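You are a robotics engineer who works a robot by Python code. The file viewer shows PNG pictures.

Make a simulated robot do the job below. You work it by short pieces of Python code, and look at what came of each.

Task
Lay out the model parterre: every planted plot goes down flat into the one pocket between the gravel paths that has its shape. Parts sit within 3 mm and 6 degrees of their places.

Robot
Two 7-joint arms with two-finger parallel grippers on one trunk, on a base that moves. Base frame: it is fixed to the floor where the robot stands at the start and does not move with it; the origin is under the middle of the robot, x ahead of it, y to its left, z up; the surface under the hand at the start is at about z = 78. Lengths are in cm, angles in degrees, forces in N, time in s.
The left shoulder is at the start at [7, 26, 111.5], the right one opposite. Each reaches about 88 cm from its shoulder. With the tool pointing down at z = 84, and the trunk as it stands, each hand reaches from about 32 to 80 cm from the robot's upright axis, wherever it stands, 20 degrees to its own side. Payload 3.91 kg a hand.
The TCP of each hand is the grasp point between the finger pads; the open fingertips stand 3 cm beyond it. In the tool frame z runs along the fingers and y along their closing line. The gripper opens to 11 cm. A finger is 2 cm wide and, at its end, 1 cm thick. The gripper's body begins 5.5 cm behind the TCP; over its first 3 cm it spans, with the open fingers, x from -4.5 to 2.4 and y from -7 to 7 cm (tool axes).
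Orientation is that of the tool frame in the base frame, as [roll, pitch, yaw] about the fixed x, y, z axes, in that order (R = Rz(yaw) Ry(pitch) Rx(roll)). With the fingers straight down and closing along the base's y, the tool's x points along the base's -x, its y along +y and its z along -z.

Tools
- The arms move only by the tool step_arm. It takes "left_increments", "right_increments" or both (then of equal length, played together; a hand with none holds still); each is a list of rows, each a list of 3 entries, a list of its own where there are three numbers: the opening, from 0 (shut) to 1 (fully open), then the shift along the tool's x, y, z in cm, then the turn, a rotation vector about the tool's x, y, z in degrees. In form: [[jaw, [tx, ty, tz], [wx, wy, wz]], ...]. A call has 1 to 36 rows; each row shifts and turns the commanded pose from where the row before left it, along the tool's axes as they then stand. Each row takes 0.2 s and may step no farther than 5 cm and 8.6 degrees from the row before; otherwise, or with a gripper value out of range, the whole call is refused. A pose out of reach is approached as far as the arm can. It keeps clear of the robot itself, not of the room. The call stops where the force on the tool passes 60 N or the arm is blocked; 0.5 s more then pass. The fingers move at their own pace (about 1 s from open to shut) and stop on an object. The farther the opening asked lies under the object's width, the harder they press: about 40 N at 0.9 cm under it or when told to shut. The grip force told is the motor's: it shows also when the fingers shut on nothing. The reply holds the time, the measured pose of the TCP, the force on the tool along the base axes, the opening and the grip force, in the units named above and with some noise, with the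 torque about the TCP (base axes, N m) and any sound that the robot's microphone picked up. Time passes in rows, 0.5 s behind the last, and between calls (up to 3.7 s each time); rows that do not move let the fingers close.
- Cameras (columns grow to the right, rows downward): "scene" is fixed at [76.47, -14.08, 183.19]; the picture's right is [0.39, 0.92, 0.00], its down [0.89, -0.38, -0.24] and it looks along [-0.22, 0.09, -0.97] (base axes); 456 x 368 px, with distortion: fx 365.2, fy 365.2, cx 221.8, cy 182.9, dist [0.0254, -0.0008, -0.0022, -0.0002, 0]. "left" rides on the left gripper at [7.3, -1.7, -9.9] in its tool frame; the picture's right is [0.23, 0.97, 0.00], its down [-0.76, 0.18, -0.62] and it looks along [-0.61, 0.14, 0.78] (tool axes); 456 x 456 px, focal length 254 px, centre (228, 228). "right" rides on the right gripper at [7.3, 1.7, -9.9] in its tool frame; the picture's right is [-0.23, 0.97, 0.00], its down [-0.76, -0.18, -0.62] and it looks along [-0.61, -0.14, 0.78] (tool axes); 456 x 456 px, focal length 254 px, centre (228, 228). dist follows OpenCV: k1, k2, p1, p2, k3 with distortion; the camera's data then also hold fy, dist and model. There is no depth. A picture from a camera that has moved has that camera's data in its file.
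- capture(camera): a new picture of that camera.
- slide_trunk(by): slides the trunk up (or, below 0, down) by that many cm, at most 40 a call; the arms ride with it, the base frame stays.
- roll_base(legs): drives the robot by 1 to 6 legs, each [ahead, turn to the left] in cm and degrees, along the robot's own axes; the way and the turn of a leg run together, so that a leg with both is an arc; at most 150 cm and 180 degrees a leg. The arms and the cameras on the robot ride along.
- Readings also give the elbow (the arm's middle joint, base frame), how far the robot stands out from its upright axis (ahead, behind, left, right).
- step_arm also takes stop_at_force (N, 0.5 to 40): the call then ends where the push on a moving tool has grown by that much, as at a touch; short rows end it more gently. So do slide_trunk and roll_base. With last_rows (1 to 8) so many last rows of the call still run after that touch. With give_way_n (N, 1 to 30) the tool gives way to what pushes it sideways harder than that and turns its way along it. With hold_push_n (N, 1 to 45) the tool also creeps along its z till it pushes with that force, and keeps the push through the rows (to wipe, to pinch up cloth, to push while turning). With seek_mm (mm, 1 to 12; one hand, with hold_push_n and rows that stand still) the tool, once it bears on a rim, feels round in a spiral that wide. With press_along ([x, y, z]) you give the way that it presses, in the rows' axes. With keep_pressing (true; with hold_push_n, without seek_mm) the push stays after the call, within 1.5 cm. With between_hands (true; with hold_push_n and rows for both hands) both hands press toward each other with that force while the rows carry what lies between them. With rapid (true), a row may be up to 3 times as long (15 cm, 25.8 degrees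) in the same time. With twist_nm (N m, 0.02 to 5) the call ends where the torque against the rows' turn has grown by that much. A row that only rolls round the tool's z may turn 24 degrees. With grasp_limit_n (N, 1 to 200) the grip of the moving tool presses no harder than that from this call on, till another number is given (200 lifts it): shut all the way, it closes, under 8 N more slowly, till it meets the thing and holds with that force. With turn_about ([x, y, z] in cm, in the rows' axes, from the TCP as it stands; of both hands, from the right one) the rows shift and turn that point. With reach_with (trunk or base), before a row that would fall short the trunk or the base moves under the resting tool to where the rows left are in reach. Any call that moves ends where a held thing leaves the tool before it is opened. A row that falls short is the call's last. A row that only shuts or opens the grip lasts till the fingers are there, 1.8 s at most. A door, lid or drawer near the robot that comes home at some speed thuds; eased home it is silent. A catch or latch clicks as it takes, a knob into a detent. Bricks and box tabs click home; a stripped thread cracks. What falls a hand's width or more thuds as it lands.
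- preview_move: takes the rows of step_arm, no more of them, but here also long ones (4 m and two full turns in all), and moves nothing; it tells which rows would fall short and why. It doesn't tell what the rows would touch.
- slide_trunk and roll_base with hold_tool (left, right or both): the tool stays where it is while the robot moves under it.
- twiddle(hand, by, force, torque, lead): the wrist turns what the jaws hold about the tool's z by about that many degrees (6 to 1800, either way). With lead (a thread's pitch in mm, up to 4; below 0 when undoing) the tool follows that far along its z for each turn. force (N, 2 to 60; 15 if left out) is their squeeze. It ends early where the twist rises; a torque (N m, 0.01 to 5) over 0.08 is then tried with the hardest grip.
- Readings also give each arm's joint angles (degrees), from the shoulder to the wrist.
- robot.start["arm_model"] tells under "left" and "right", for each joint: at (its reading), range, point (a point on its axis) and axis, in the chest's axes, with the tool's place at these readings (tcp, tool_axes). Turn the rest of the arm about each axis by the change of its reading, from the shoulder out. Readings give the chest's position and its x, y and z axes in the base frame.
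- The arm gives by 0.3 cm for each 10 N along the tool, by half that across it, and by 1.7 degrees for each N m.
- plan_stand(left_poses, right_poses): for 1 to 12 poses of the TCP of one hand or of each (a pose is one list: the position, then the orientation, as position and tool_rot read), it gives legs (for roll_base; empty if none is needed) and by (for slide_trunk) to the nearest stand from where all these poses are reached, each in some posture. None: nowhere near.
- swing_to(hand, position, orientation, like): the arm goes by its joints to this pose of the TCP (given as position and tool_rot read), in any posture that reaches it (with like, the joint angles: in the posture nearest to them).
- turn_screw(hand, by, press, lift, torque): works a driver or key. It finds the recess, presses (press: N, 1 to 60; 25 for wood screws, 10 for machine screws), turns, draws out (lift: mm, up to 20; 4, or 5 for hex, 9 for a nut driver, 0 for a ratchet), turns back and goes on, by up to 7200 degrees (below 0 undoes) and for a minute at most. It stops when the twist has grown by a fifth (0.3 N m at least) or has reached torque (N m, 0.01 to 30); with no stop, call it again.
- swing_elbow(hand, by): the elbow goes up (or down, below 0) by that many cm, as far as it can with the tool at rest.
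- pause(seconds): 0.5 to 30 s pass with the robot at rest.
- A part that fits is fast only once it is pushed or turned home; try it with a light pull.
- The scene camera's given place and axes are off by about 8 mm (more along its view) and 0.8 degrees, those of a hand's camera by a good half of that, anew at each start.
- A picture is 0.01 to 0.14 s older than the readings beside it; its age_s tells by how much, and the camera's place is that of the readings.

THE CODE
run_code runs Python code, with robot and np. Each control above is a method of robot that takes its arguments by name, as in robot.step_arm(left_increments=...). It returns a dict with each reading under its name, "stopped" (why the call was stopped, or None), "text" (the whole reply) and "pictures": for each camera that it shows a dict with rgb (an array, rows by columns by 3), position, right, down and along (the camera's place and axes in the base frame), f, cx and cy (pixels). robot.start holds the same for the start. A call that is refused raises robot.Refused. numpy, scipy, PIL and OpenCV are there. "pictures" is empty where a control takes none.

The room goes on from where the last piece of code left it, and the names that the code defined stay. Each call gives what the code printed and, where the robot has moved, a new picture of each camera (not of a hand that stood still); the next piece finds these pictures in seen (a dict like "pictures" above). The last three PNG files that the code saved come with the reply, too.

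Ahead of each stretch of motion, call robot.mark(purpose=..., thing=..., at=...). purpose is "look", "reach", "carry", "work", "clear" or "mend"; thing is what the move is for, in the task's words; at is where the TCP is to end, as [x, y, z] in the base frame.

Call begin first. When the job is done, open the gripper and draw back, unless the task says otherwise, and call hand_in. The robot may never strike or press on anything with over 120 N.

Request:
begin()

```text
The code runs in /workdir/runs/start0.
time_s: 0.0
left_position: [61.87, 14.18, 107.94]
left_tool_rot: [180.0, 0.0, 180.0]
left_wrist_force: [-1.2, 0.0, 0.8]
left_torque: [0.03, -0.03, 0.01]
left_width: 11.01
left_grasp_force: 0.0
left_joint angles: [125.1, 1.4, -125.5, 56.9, -83.6, 47.3, 136.8]
left_elbow: [39.11, 24.29, 131.82]
right_position: [55.18, -31.07, 109.65]
right_tool_rot: [-179.9, 0.0, -180.0]
right_wrist_force: [-0.2, -0.6, 0.2]
right_torque: [-0.02, 0.05, 0.0]
right_width: 10.98
right_grasp_force: 0.0
right_joint angles: [134.9, 27.9, -125.7, 84.6, -83.6, 39.4, 136.3]
right_elbow: [32.58, -41.39, 134.78]
trunk travel left (down, up): [-62.5, 31.5]
robot x, y, heading: [-0.2, 0.19, -0.1]
stands out: [67.3, 28.4, 33.1, 49.9]
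chest position: [0.05, -0.07, 111.46]
chest axes: [[1.0, 0.0, -0.0002], [0.0, 1.0, 0.0001], [0.0002, -0.0001, 1.0]]
at 0 s; pictures: scene, right, left
```

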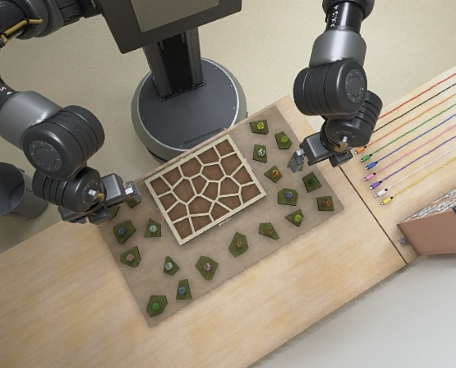

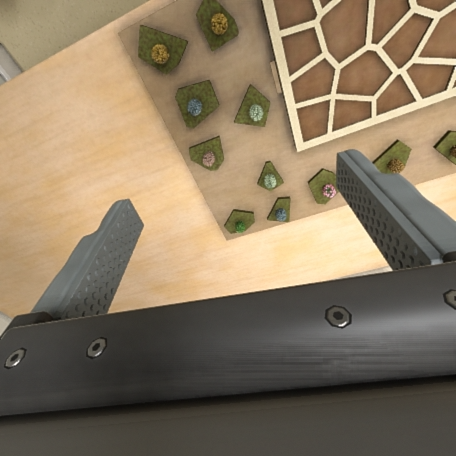

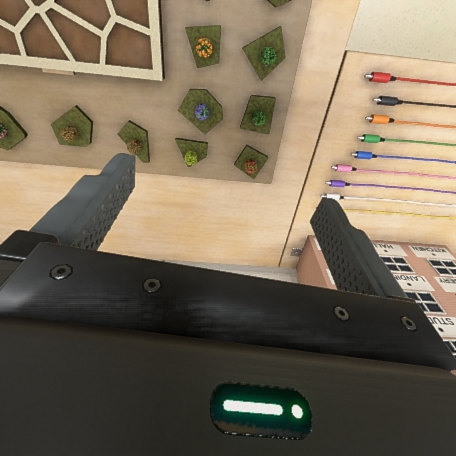

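```python
import numpy as np, cv2, json, os
from PIL import Image
print(os.getcwd())
st=robot.start
for k,v in st.items():
    if k not in('pictures','text'): print(k, v if k!='arm_model' else '...')
for c,p in st['pictures'].items():
    print(c,{k:(v if k!='rgb' else v.shape) for k,v in p.items()})
def up(img,s,box=None):
    if box is not None:
        img=img[box[1]:box[3],box[0]:box[2]]
    return cv2.resize(img,None,fx=s,fy=s,interpolation=cv2.INTER_CUBIC)
P=st['pictures']
Image.fromarray(up(P['scene']['rgb'],5,(85,85,355,335))).save('a.png')
Image.fromarray(up(P['right']['rgb'],3.5,(100,0,456,260))).save('b.png')
Image.fromarray(up(P['left']['rgb'],3.5,(0,0,330,220))).save('c.png')
```

```text
/workdir/runs/start0
stopped None
time_s 0.0
left_position [61.87, 14.18, 107.94]
left_tool_rot [180.0, 0.0, 180.0]
left_wrist_force [-1.2, 0.0, 0.8]
left_torque [0.03, -0.03, 0.01]
left_width 11.01
left_grasp_force 0.0
left_joint angles [125.1, 1.4, -125.5, 56.9, -83.6, 47.3, 136.8]
left_elbow [39.11, 24.29, 131.82]
right_position [55.18, -31.07, 109.65]
right_tool_rot [-179.9, 0.0, -180.0]
right_wrist_force [-0.2, -0.6, 0.2]
right_torque [-0.02, 0.05, 0.0]
right_width 10.98
right_grasp_force 0.0
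right_joint angles [134.9, 27.9, -125.7, 84.6, -83.6, 39.4, 136.3]
right_elbow [32.58, -41.39, 134.78]
trunk travel left (down, up) [-62.5, 31.5]
robot x, y, heading [-0.2, 0.19, -0.1]
stands out [67.3, 28.4, 33.1, 49.9]
chest position [0.05, -0.07, 111.46]
chest axes [[1.0, 0.0, -0.0002], [0.0, 1.0, 0.0001], [0.0002, -0.0001, 1.0]]
arm_model ...
scene {'position': array([ 76.47, -14.08, 183.19]), 'right': array([0.3886, 0.9214, 0.    ]), 'down': array([ 0.8939, -0.377 , -0.2427]), 'along': array([-0.2236,  0.0943, -0.9701]), 'f': 365.2, 'cx': 221.8, 'cy': 182.9, 'fy': 365.2, 'dist': array([ 0.0254, -0.0008, -0.0022, -0.0002,  0.    ]), 'model': 'radial', 'age_s': 0.063, 'rgb': (368, 456, 3)}
right {'position': array([ 47.9 , -29.29, 119.64]), 'right': array([0.2281, 0.9736, 0.001 ]), 'down': array([ 0.7608, -0.179 ,  0.624 ]), 'along': array([ 0.6076, -0.1416, -0.7815]), 'f': 254.2, 'cx': 228.0, 'cy': 228.0, 'age_s': 0.021, 'rgb': (456, 456, 3)}
left {'position': array([ 54.46,  12.36, 118.07]), 'right': array([-0.2272,  0.9739,  0.001 ]), 'down': array([0.7619, 0.1771, 0.623 ]), 'along': array([ 0.6065,  0.1424, -0.7822]), 'f': 254.2, 'cx': 228.0, 'cy': 228.0, 'age_s': 0.022, 'rgb': (456, 456, 3)}
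at 0 s; pictures: a.png, b.png, c.png
```

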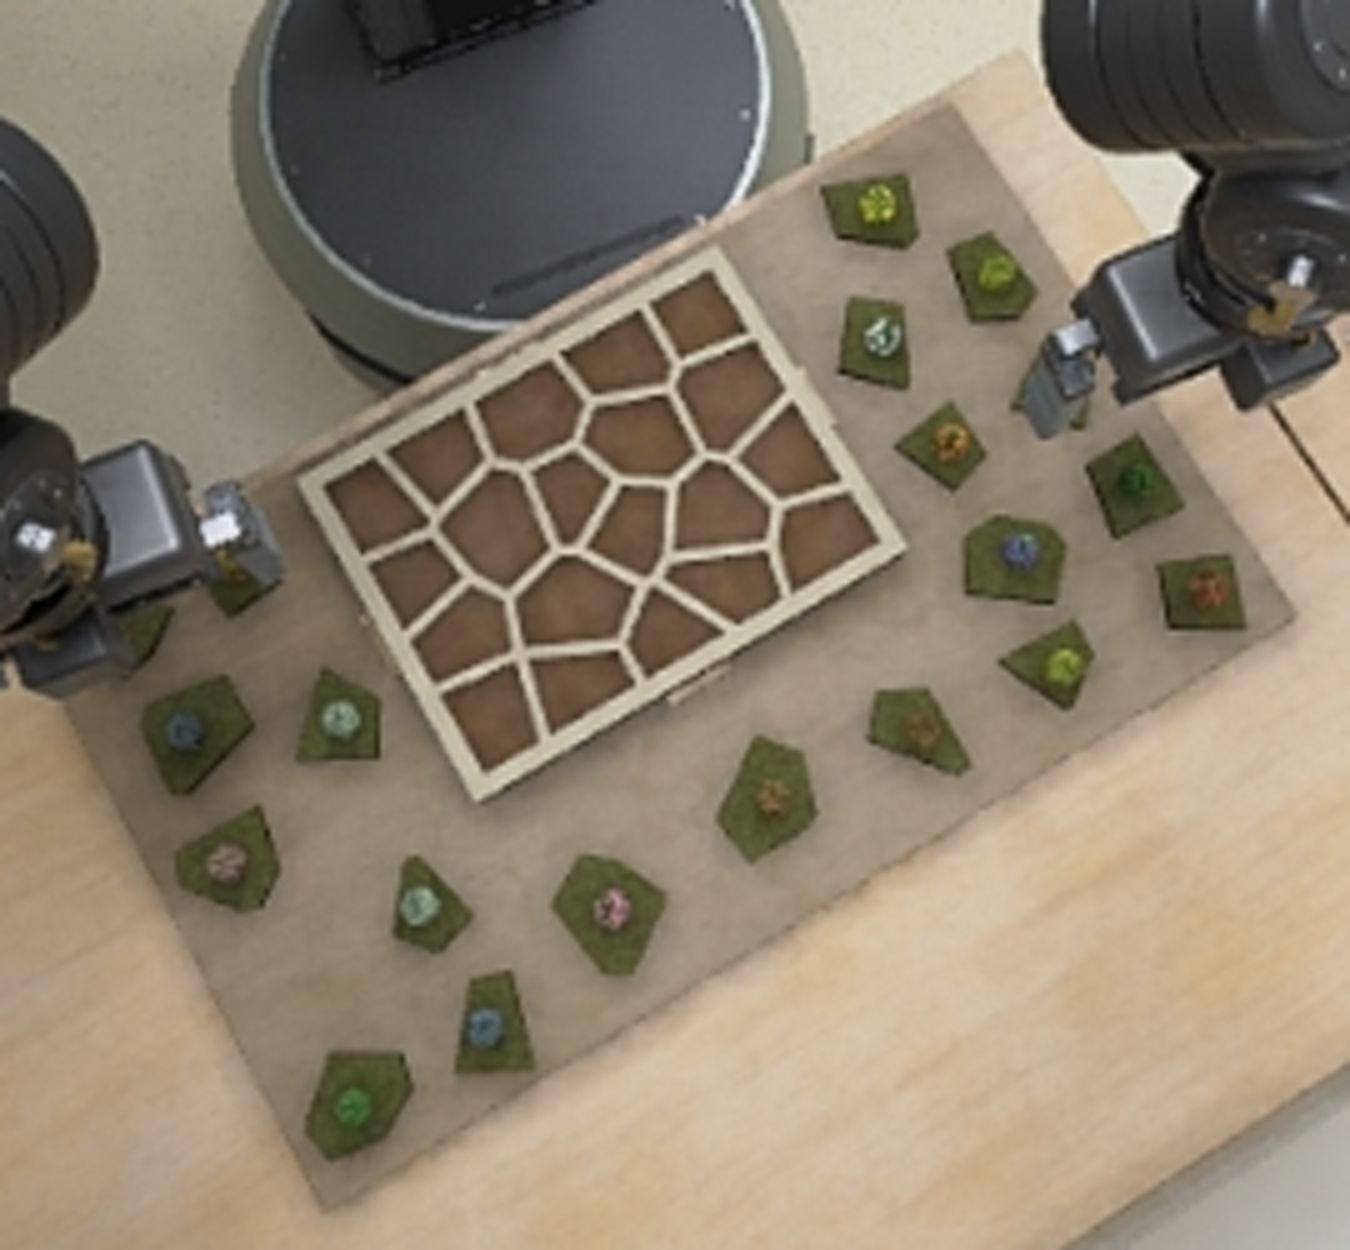

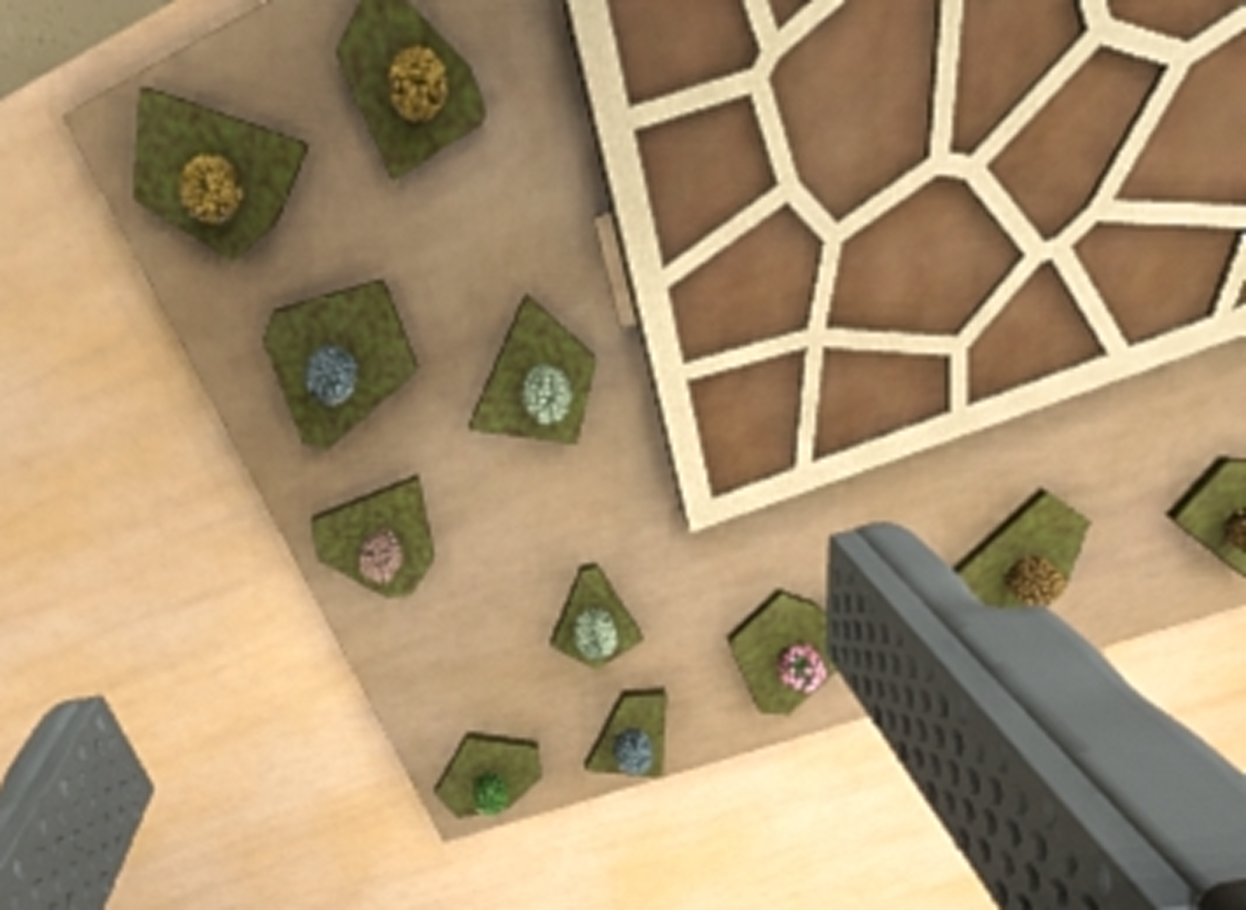

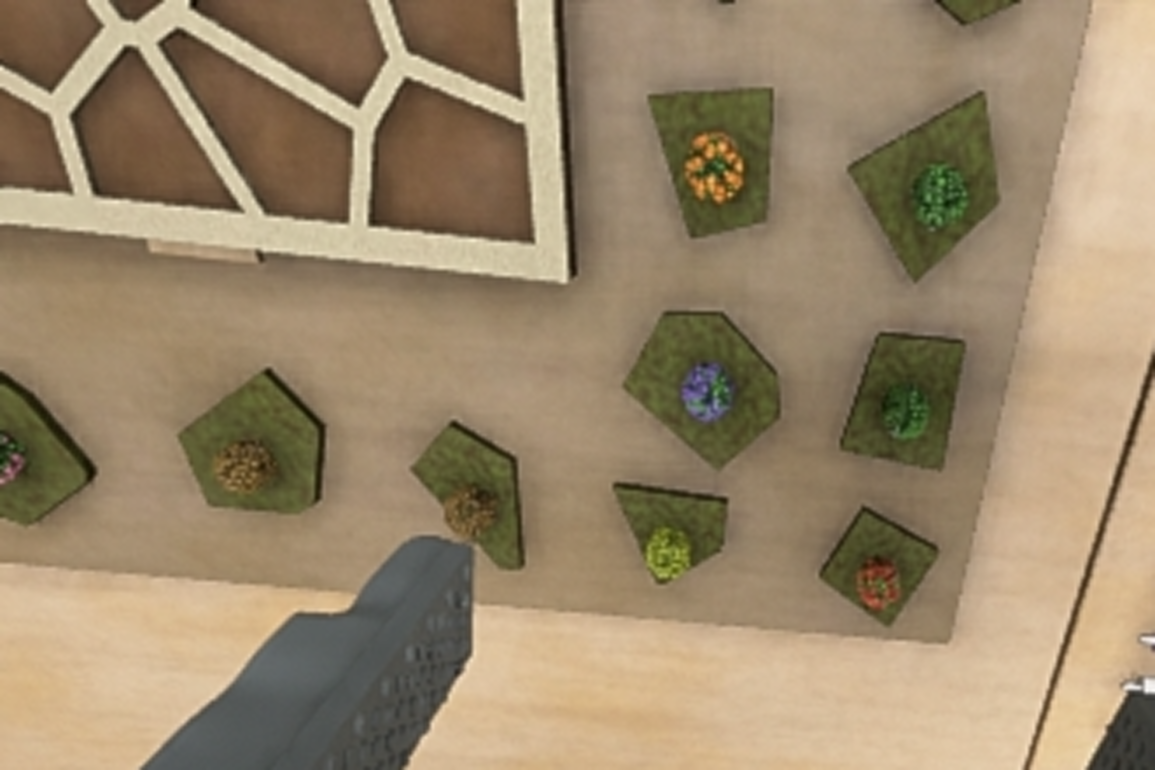

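```python
from scipy.spatial.transform import Rotation as Rot
def project(cam,X):
    X=np.asarray(X,float); d=X-cam['position']
    x=d@cam['right']; y=d@cam['down']; z=d@cam['along']
    x=x/z;y=y/z
    if 'dist' in cam and cam['dist'] is not None:
        k1,k2,p1,p2,k3=cam['dist']; r2=x*x+y*y
        q=1+k1*r2+k2*r2*r2+k3*r2**3
        x,y=x*q+2*p1*x*y+p2*(r2+2*x*x), y*q+p1*(r2+2*y*y)+2*p2*x*y
    return np.stack([cam['f']*x+cam['cx'],cam.get('fy',cam['f'])*y+cam['cy']],-1)
def ray(cam,uv):
    uv=np.asarray(uv,float)
    x=(uv[...,0]-cam['cx'])/cam['f']; y=(uv[...,1]-cam['cy'])/cam.get('fy',cam['f'])
    if 'dist' in cam and cam['dist'] is not None:
        k1,k2,p1,p2,k3=cam['dist']; x0,y0=x.copy(),y.copy()
        for i in range(8):
            r2=x*x+y*y;q=1+k1*r2+k2*r2*r2+k3*r2**3
            x,y=(x0-2*p1*x*y-p2*(r2+2*x*x))/q,(y0-p1*(r2+2*y*y)-2*p2*x*y)/q
    return x[...,None]*cam['right']+y[...,None]*cam['down']+cam['along']
def back(cam,uv,z):
    r=ray(cam,uv); t=(z-cam['position'][2])/r[...,2]
    return cam['position']+t[...,None]*r
def rect(cam,z,xr=(25,72),yr=(-45,30),s=18,img=None):
    # picture: right = +y, down = +x
    xs=np.arange(xr[0],xr[1],1/s); ys=np.arange(yr[0],yr[1],1/s)
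    Y,X=np.meshgrid(ys,xs)
    W=np.stack([X,Y,np.full_like(X,z)],-1)
    uv=project(cam,W).astype(np.float32)
    return cv2.remap(cam['rgb'] if img is None else img,uv[...,0],uv[...,1],cv2.INTER_CUBIC)
def grid(im,xr=(25,72),yr=(-45,30),s=18,step=5):
    im=im.copy()
    for x in range(int(np.ceil(xr[0]/step))*step,int(xr[1]),step):
        r=int((x-xr[0])*s); cv2.line(im,(0,r),(12,r),(0,0,255),1); cv2.putText(im,str(x),(14,r+4),0,0.45,(0,0,255),1)
    for y in range(int(np.ceil(yr[0]/step))*step,int(yr[1]),step):
        c=int((y-yr[0])*s); cv2.line(im,(c,0),(c,12),(0,0,255),1); cv2.putText(im,str(y),(c-10,26),0,0.45,(0,0,255),1)
    return im
for c,n in zip(['scene','right','left'],'abc'):
    Image.fromarray(grid(rect(P[c],79))).save(n+'.png')
print(st['arm_model'])
```

```text
{'left': {'at': [125.08, 1.35, -125.52, 56.91, -83.65, 47.32, 136.8], 'range': [[-66.0, 170.0], [-23.0, 147.0], [-147.0, 147.0], [2.0, 144.0], [-84.0, 84.0], [-115.0, 115.0], [-172.0, 172.0]], 'point': [[6.98, 18.79, 0.01], [6.98, 26.03, 0.01], [16.26, 26.29, 6.53], [39.01, 24.4, 20.32], [57.71, 10.31, 20.85], [61.86, 14.21, 15.59], [61.86, 14.21, 10.09]], 'axis': [[0.0, -1.0, 0.0001], [-0.5749, 0.0001, 0.8182], [-0.818, -0.0236, -0.5748], [0.4568, 0.5807, -0.6739], [-0.4945, -0.464, -0.735], [-0.6845, 0.7291, 0.0002], [0.0003, 0.0001, 1.0]], 'slides': [False, False, False, False, False, False, False], 'tcp': [61.86, 14.21, -3.41], 'tool_axes': [[-1.0, 0.0, 0.0003], [0.0, 1.0, -0.0001], [-0.0003, -0.0001, -1.0]]}, 'right': {'at': [134.94, 27.9, -125.72, 84.61, -83.65, 39.44, 136.33], 'range': [[-66.0, 170.0], [-23.0, 147.0], [-147.0, 147.0], [2.0, 144.0], [-84.0, 84.0], [-115.0, 115.0], [-172.0, 172.0]], 'point': [[6.98, -18.77, 0.01], [6.98, -26.0, 0.01], [14.08, -31.32, 7.1], [32.76, -41.48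, 23.19], [51.6, -27.58, 23.18], [55.16, -30.98, 17.19], [55.16, -30.99, 11.69]], 'axis': [[0.0, -1.0, 0.0001], [0.7065, -0.0001, -0.7077], [0.6254, -0.4679, 0.6244], [-0.3802, 0.5161, 0.7675], [0.5586, -0.5333, 0.6353], [0.6906, 0.7233, -0.0001], [0.0, -0.0001, -1.0]], 'slides': [False, False, False, False, False, False, False], 'tcp': [55.16, -30.99, -1.81], 'tool_axes': [[-1.0, 0.0001, 0.0], [0.0001, 1.0, -0.0001], [0.0, -0.0001, -1.0]]}}
at 0 s; pictures: a.png, b.png, c.png
```

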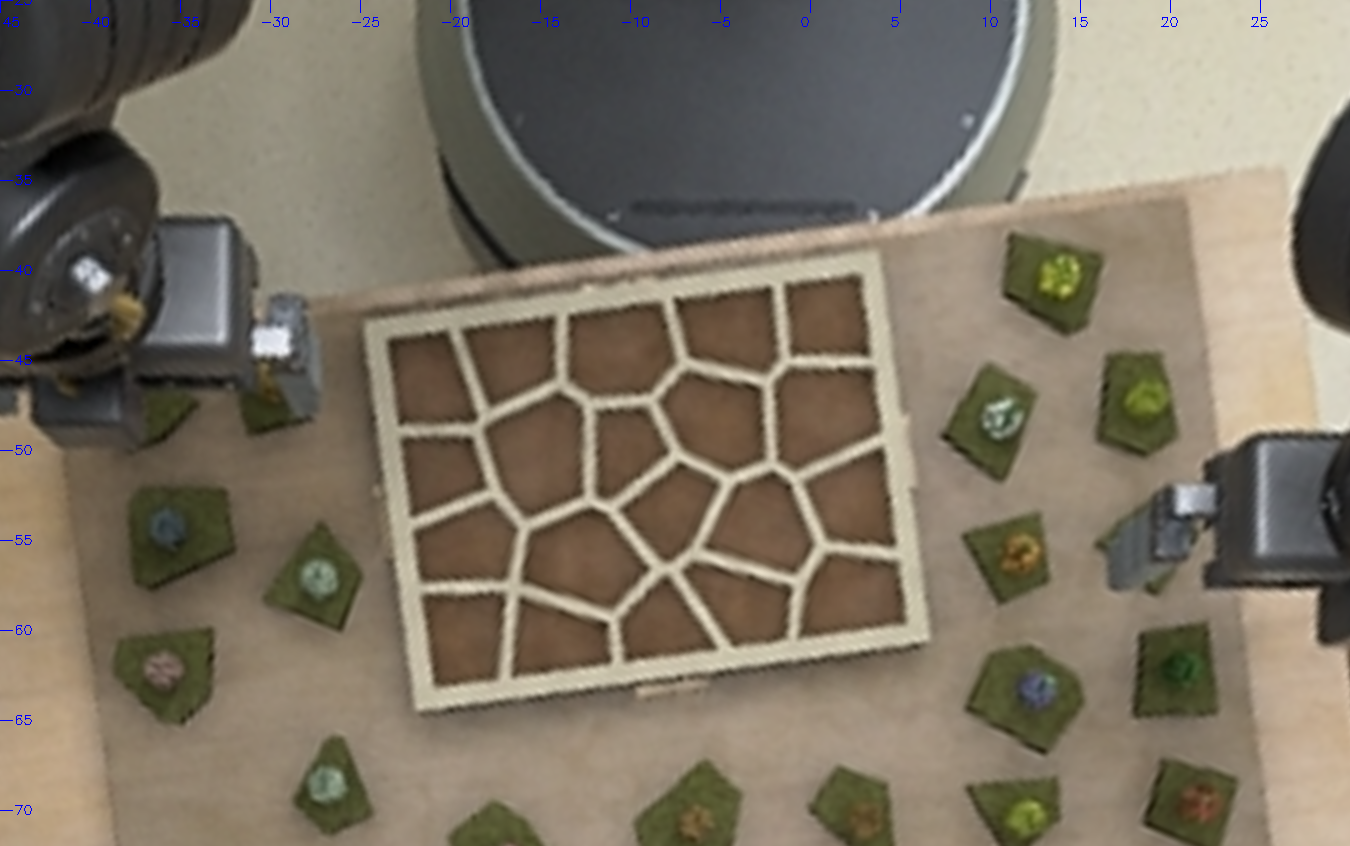

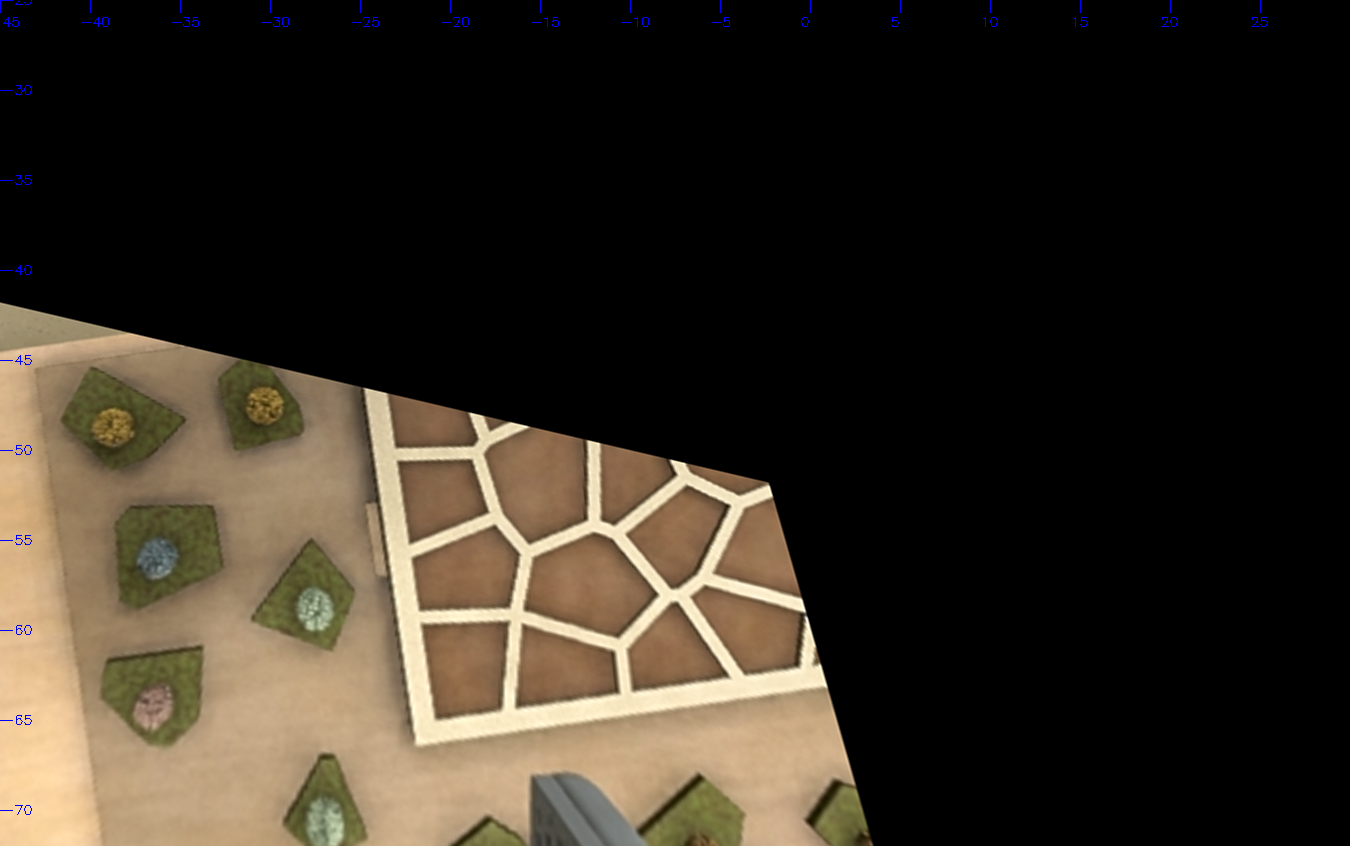

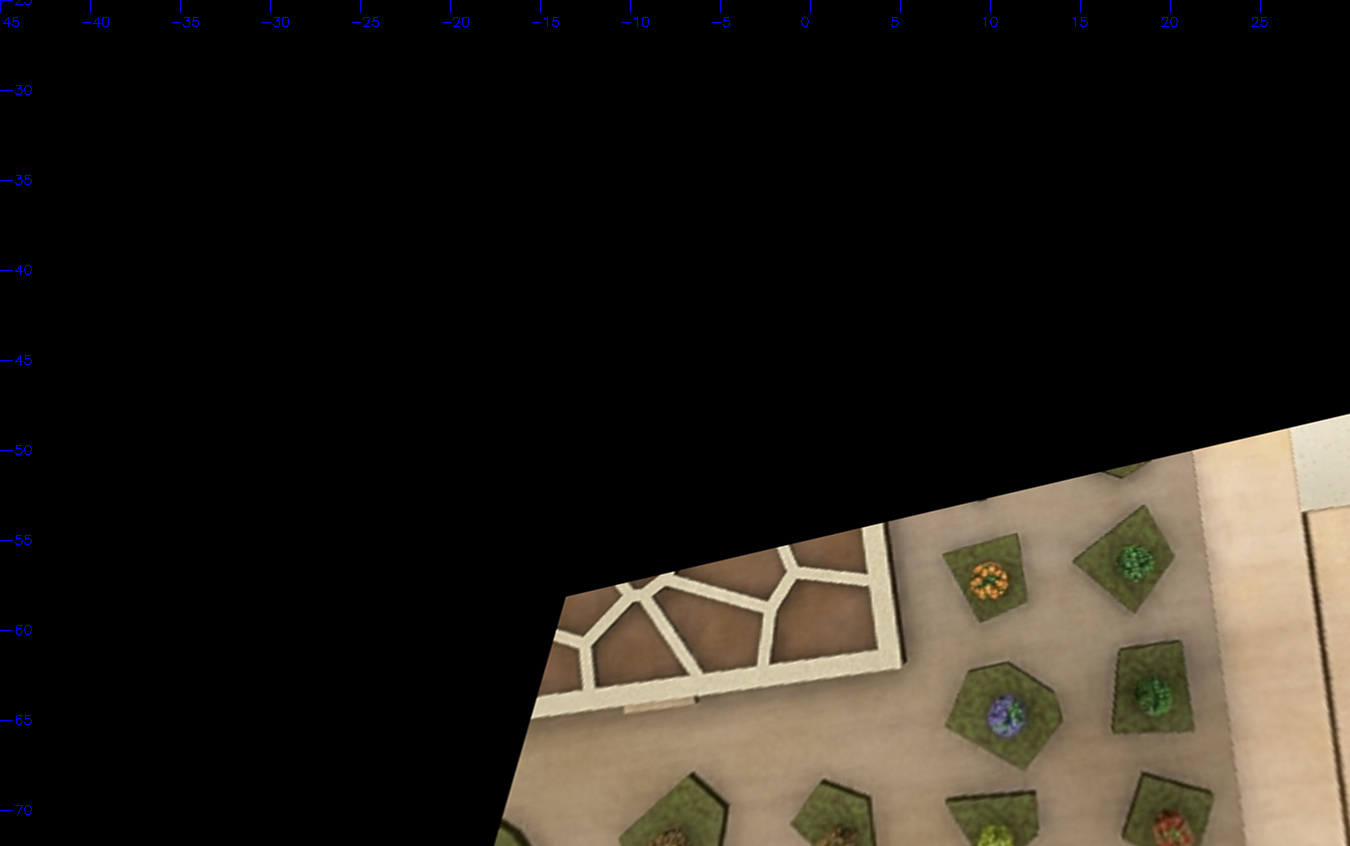

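```python
def capn(c,n=4):
    ps=[]
    for i in range(n):
        r=robot.capture(camera=c)
        ps.append(r['pictures'][c] if 'pictures' in r else r)
    return ps,r
S0={}
for c in ['scene','right','left']:
    ps,r=capn(c,5)
    print(c,[np.round(p['position'],2) for p in ps], r.keys())
    cam=dict(ps[0]); cam['rgb']=np.mean([p['rgb'].astype(np.float32) for p in ps],0).round().astype(np.uint8)
    print(np.std([p['rgb'].astype(np.float32) for p in ps],0).mean())
    S0[c]=cam
print(r['text'])
XR=(32,92);YR=(-48,32)
for c,n in zip(['scene','right','left'],'abc'):
    Image.fromarray(grid(rect(S0[c],80,XR,YR,16),XR,YR,16)).save(n+'.png')
```

```text
scene [array([ 76.47, -14.08, 183.19]), array([ 76.47, -14.08, 183.19]), array([ 76.47, -14.08, 183.19]), array([ 76.47, -14.08, 183.19]), array([ 76.47, -14.08, 183.19])] dict_keys(['stopped', 'text', 'taken', 'pictures'])
0.64036405
right [array([ 47.9 , -29.29, 119.64]), array([ 47.9 , -29.29, 119.64]), array([ 47.9 , -29.29, 119.64]), array([ 47.9 , -29.29, 119.64]), array([ 47.9 , -29.29, 119.64])] dict_keys(['stopped', 'text', 'taken', 'pictures'])
4.1099305
left [array([ 54.46,  12.36, 118.07]), array([ 54.46,  12.36, 118.07]), array([ 54.46,  12.36, 118.07]), array([ 54.46,  12.36, 118.07]), array([ 54.46,  12.36, 118.07])] dict_keys(['stopped', 'text', 'taken', 'pictures'])
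4.062272
taken
at 0 s; pictures: a.png, b.png, c.png
```

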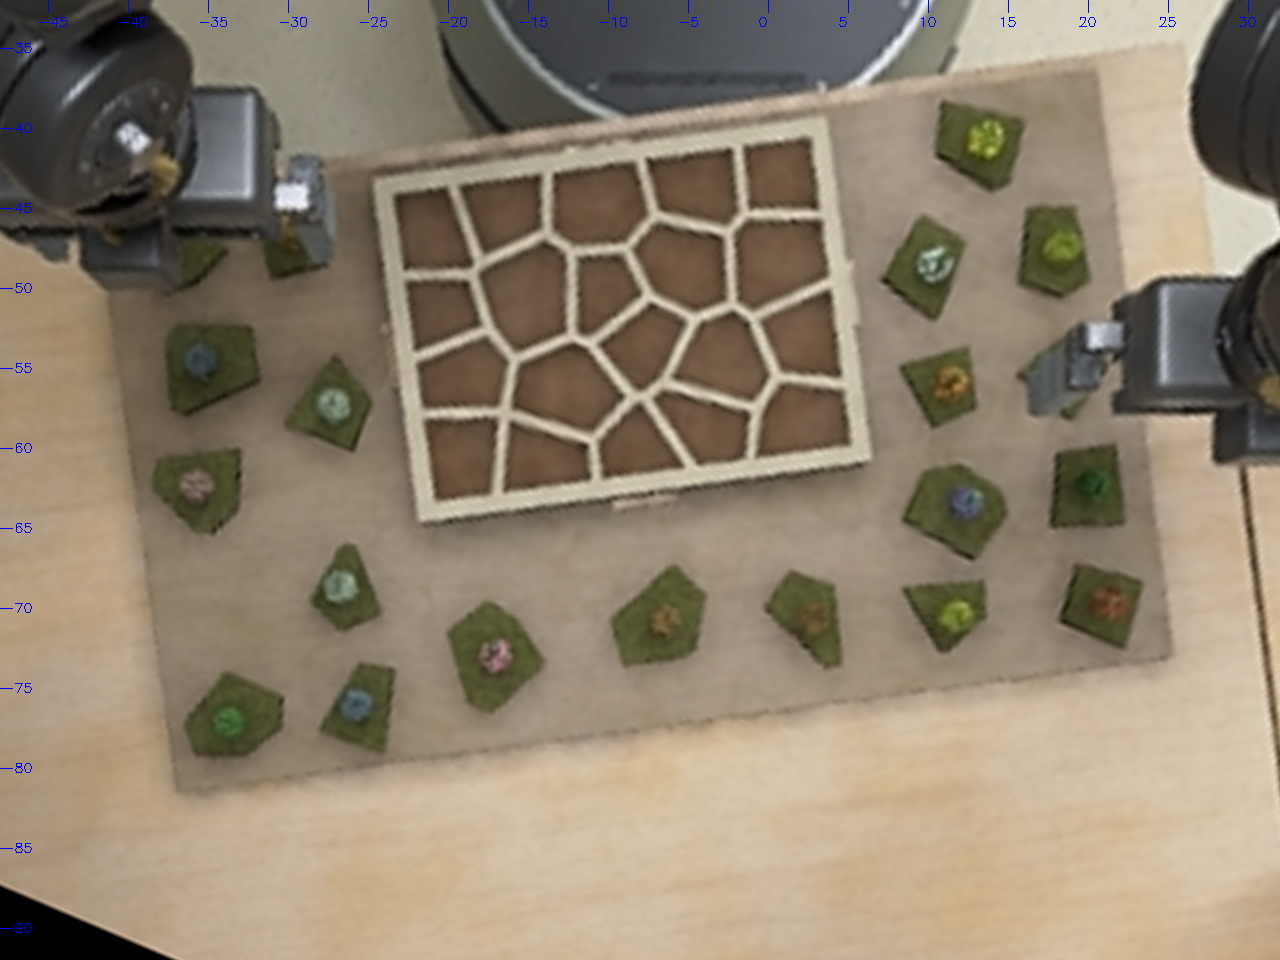

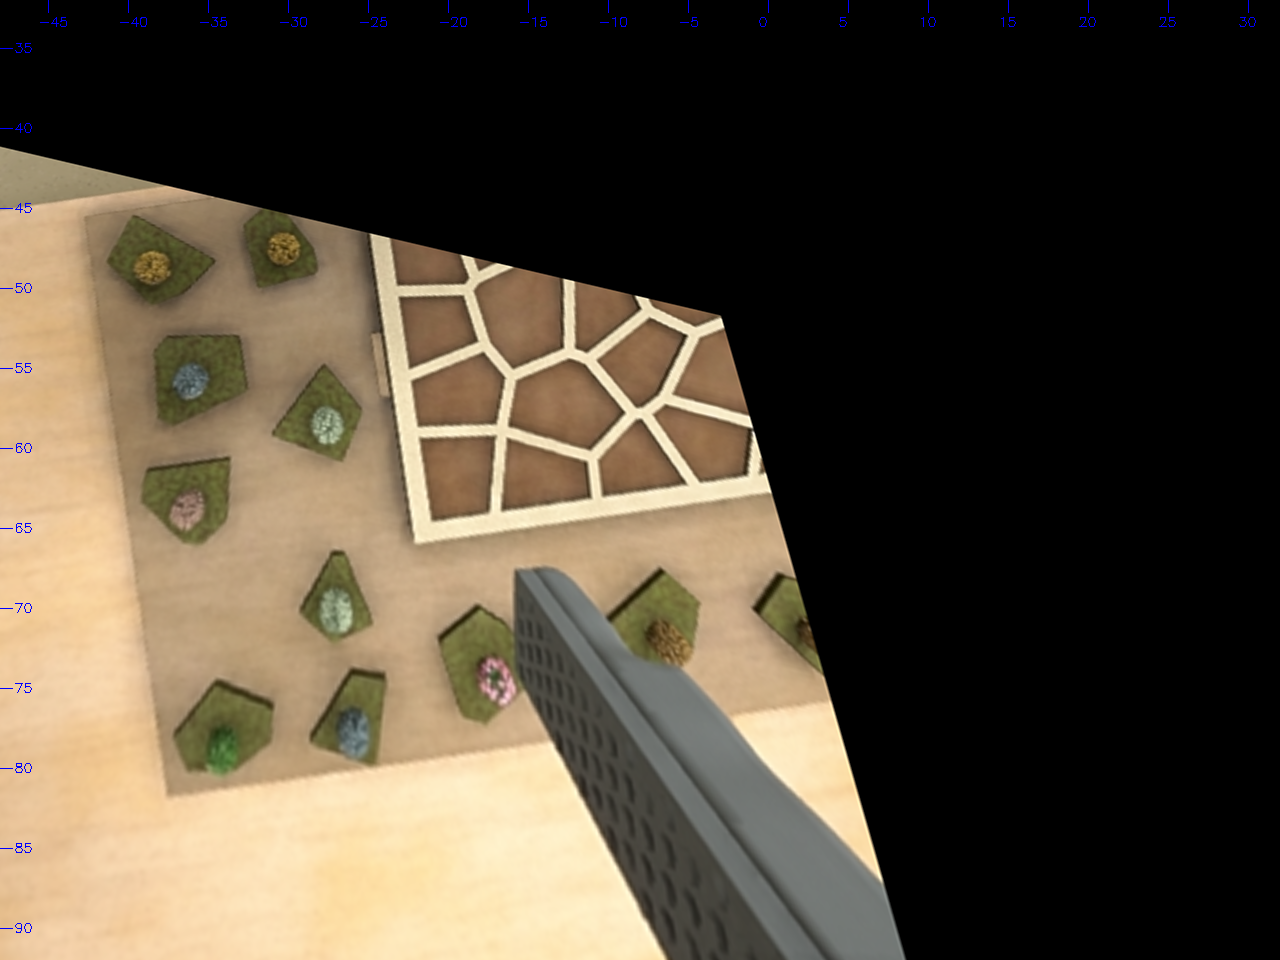

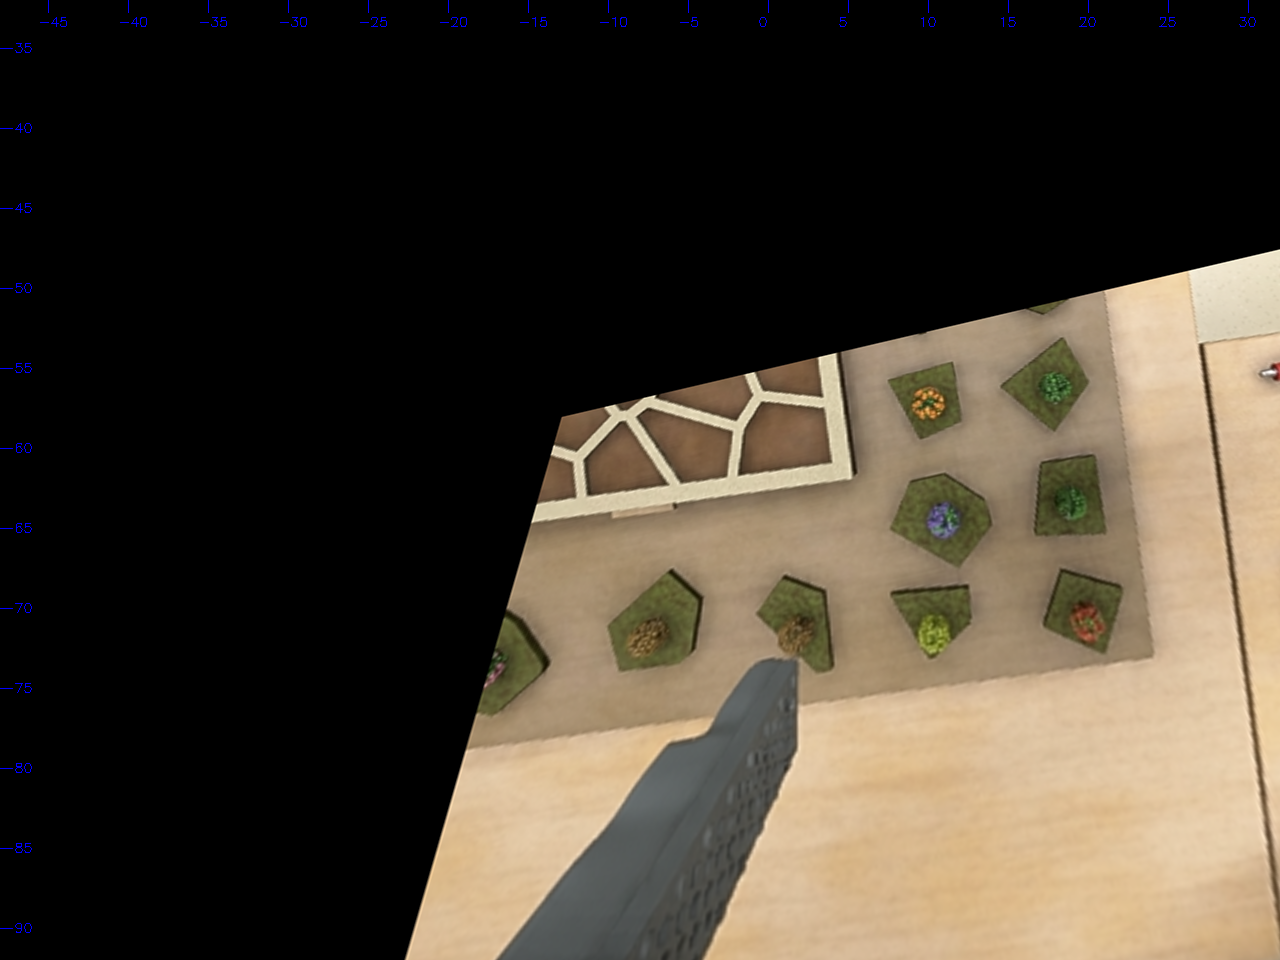

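```python
from scipy import ndimage as ndi
s=30
XR=(36,68);YR=(-28,10)
im=rect(S0['scene'],80,XR,YR,s)
g=im[...,1].astype(float)
m=(g<140)
lab,n=ndi.label(m)
vis=im.copy()
pock0=[]
def polyfit_contour(c,eps):
    return cv2.approxPolyDP(cv2.convexHull(c),eps,True)[:,0,:].astype(float)
for i in range(1,n+1):
    mm=(lab==i); a=mm.sum()/s/s
    if 8<a<40:
        col=im[mm].mean(0)
        if col[0]-col[1]<20: continue
        c=max(cv2.findContours(mm.astype(np.uint8),cv2.RETR_EXTERNAL,cv2.CHAIN_APPROX_NONE)[0],key=len)
        p=polyfit_contour(c,6)
        pock0.append(np.stack([p[:,1]/s+XR[0],p[:,0]/s+YR[0]],1))
        cv2.polylines(vis,[p.astype(np.int32)],True,(0,255,255),1)
        cv2.putText(vis,str(len(pock0)-1),tuple(p.mean(0).astype(int)),0,0.7,(255,255,255),2)
        print(len(pock0)-1,round(a,1),len(p))
Image.fromarray(grid(vis,XR,YR,s,2)).save('a.png')
Image.fromarray(grid(rect(S0['right'],80,(42,84),(-44,-2),26),(42,84),(-44,-2),26,2)).save('b.png')
Image.fromarray(grid(rect(S0['left'],80,(48,80),(-20,26),26),(48,80),(-20,26),26,2)).save('c.png')
```

```text
0 18.9 4
1 22.1 5
2 27.1 6
3 27.4 6
4 24.8 7
5 19.6 4
6 17.7 6
7 22.7 7
8 20.5 5
9 27.1 7
10 22.1 5
11 18.6 6
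12 16.0 5
13 21.2 4
14 18.4 5
at 0 s; pictures: a.png, b.png, c.png
```

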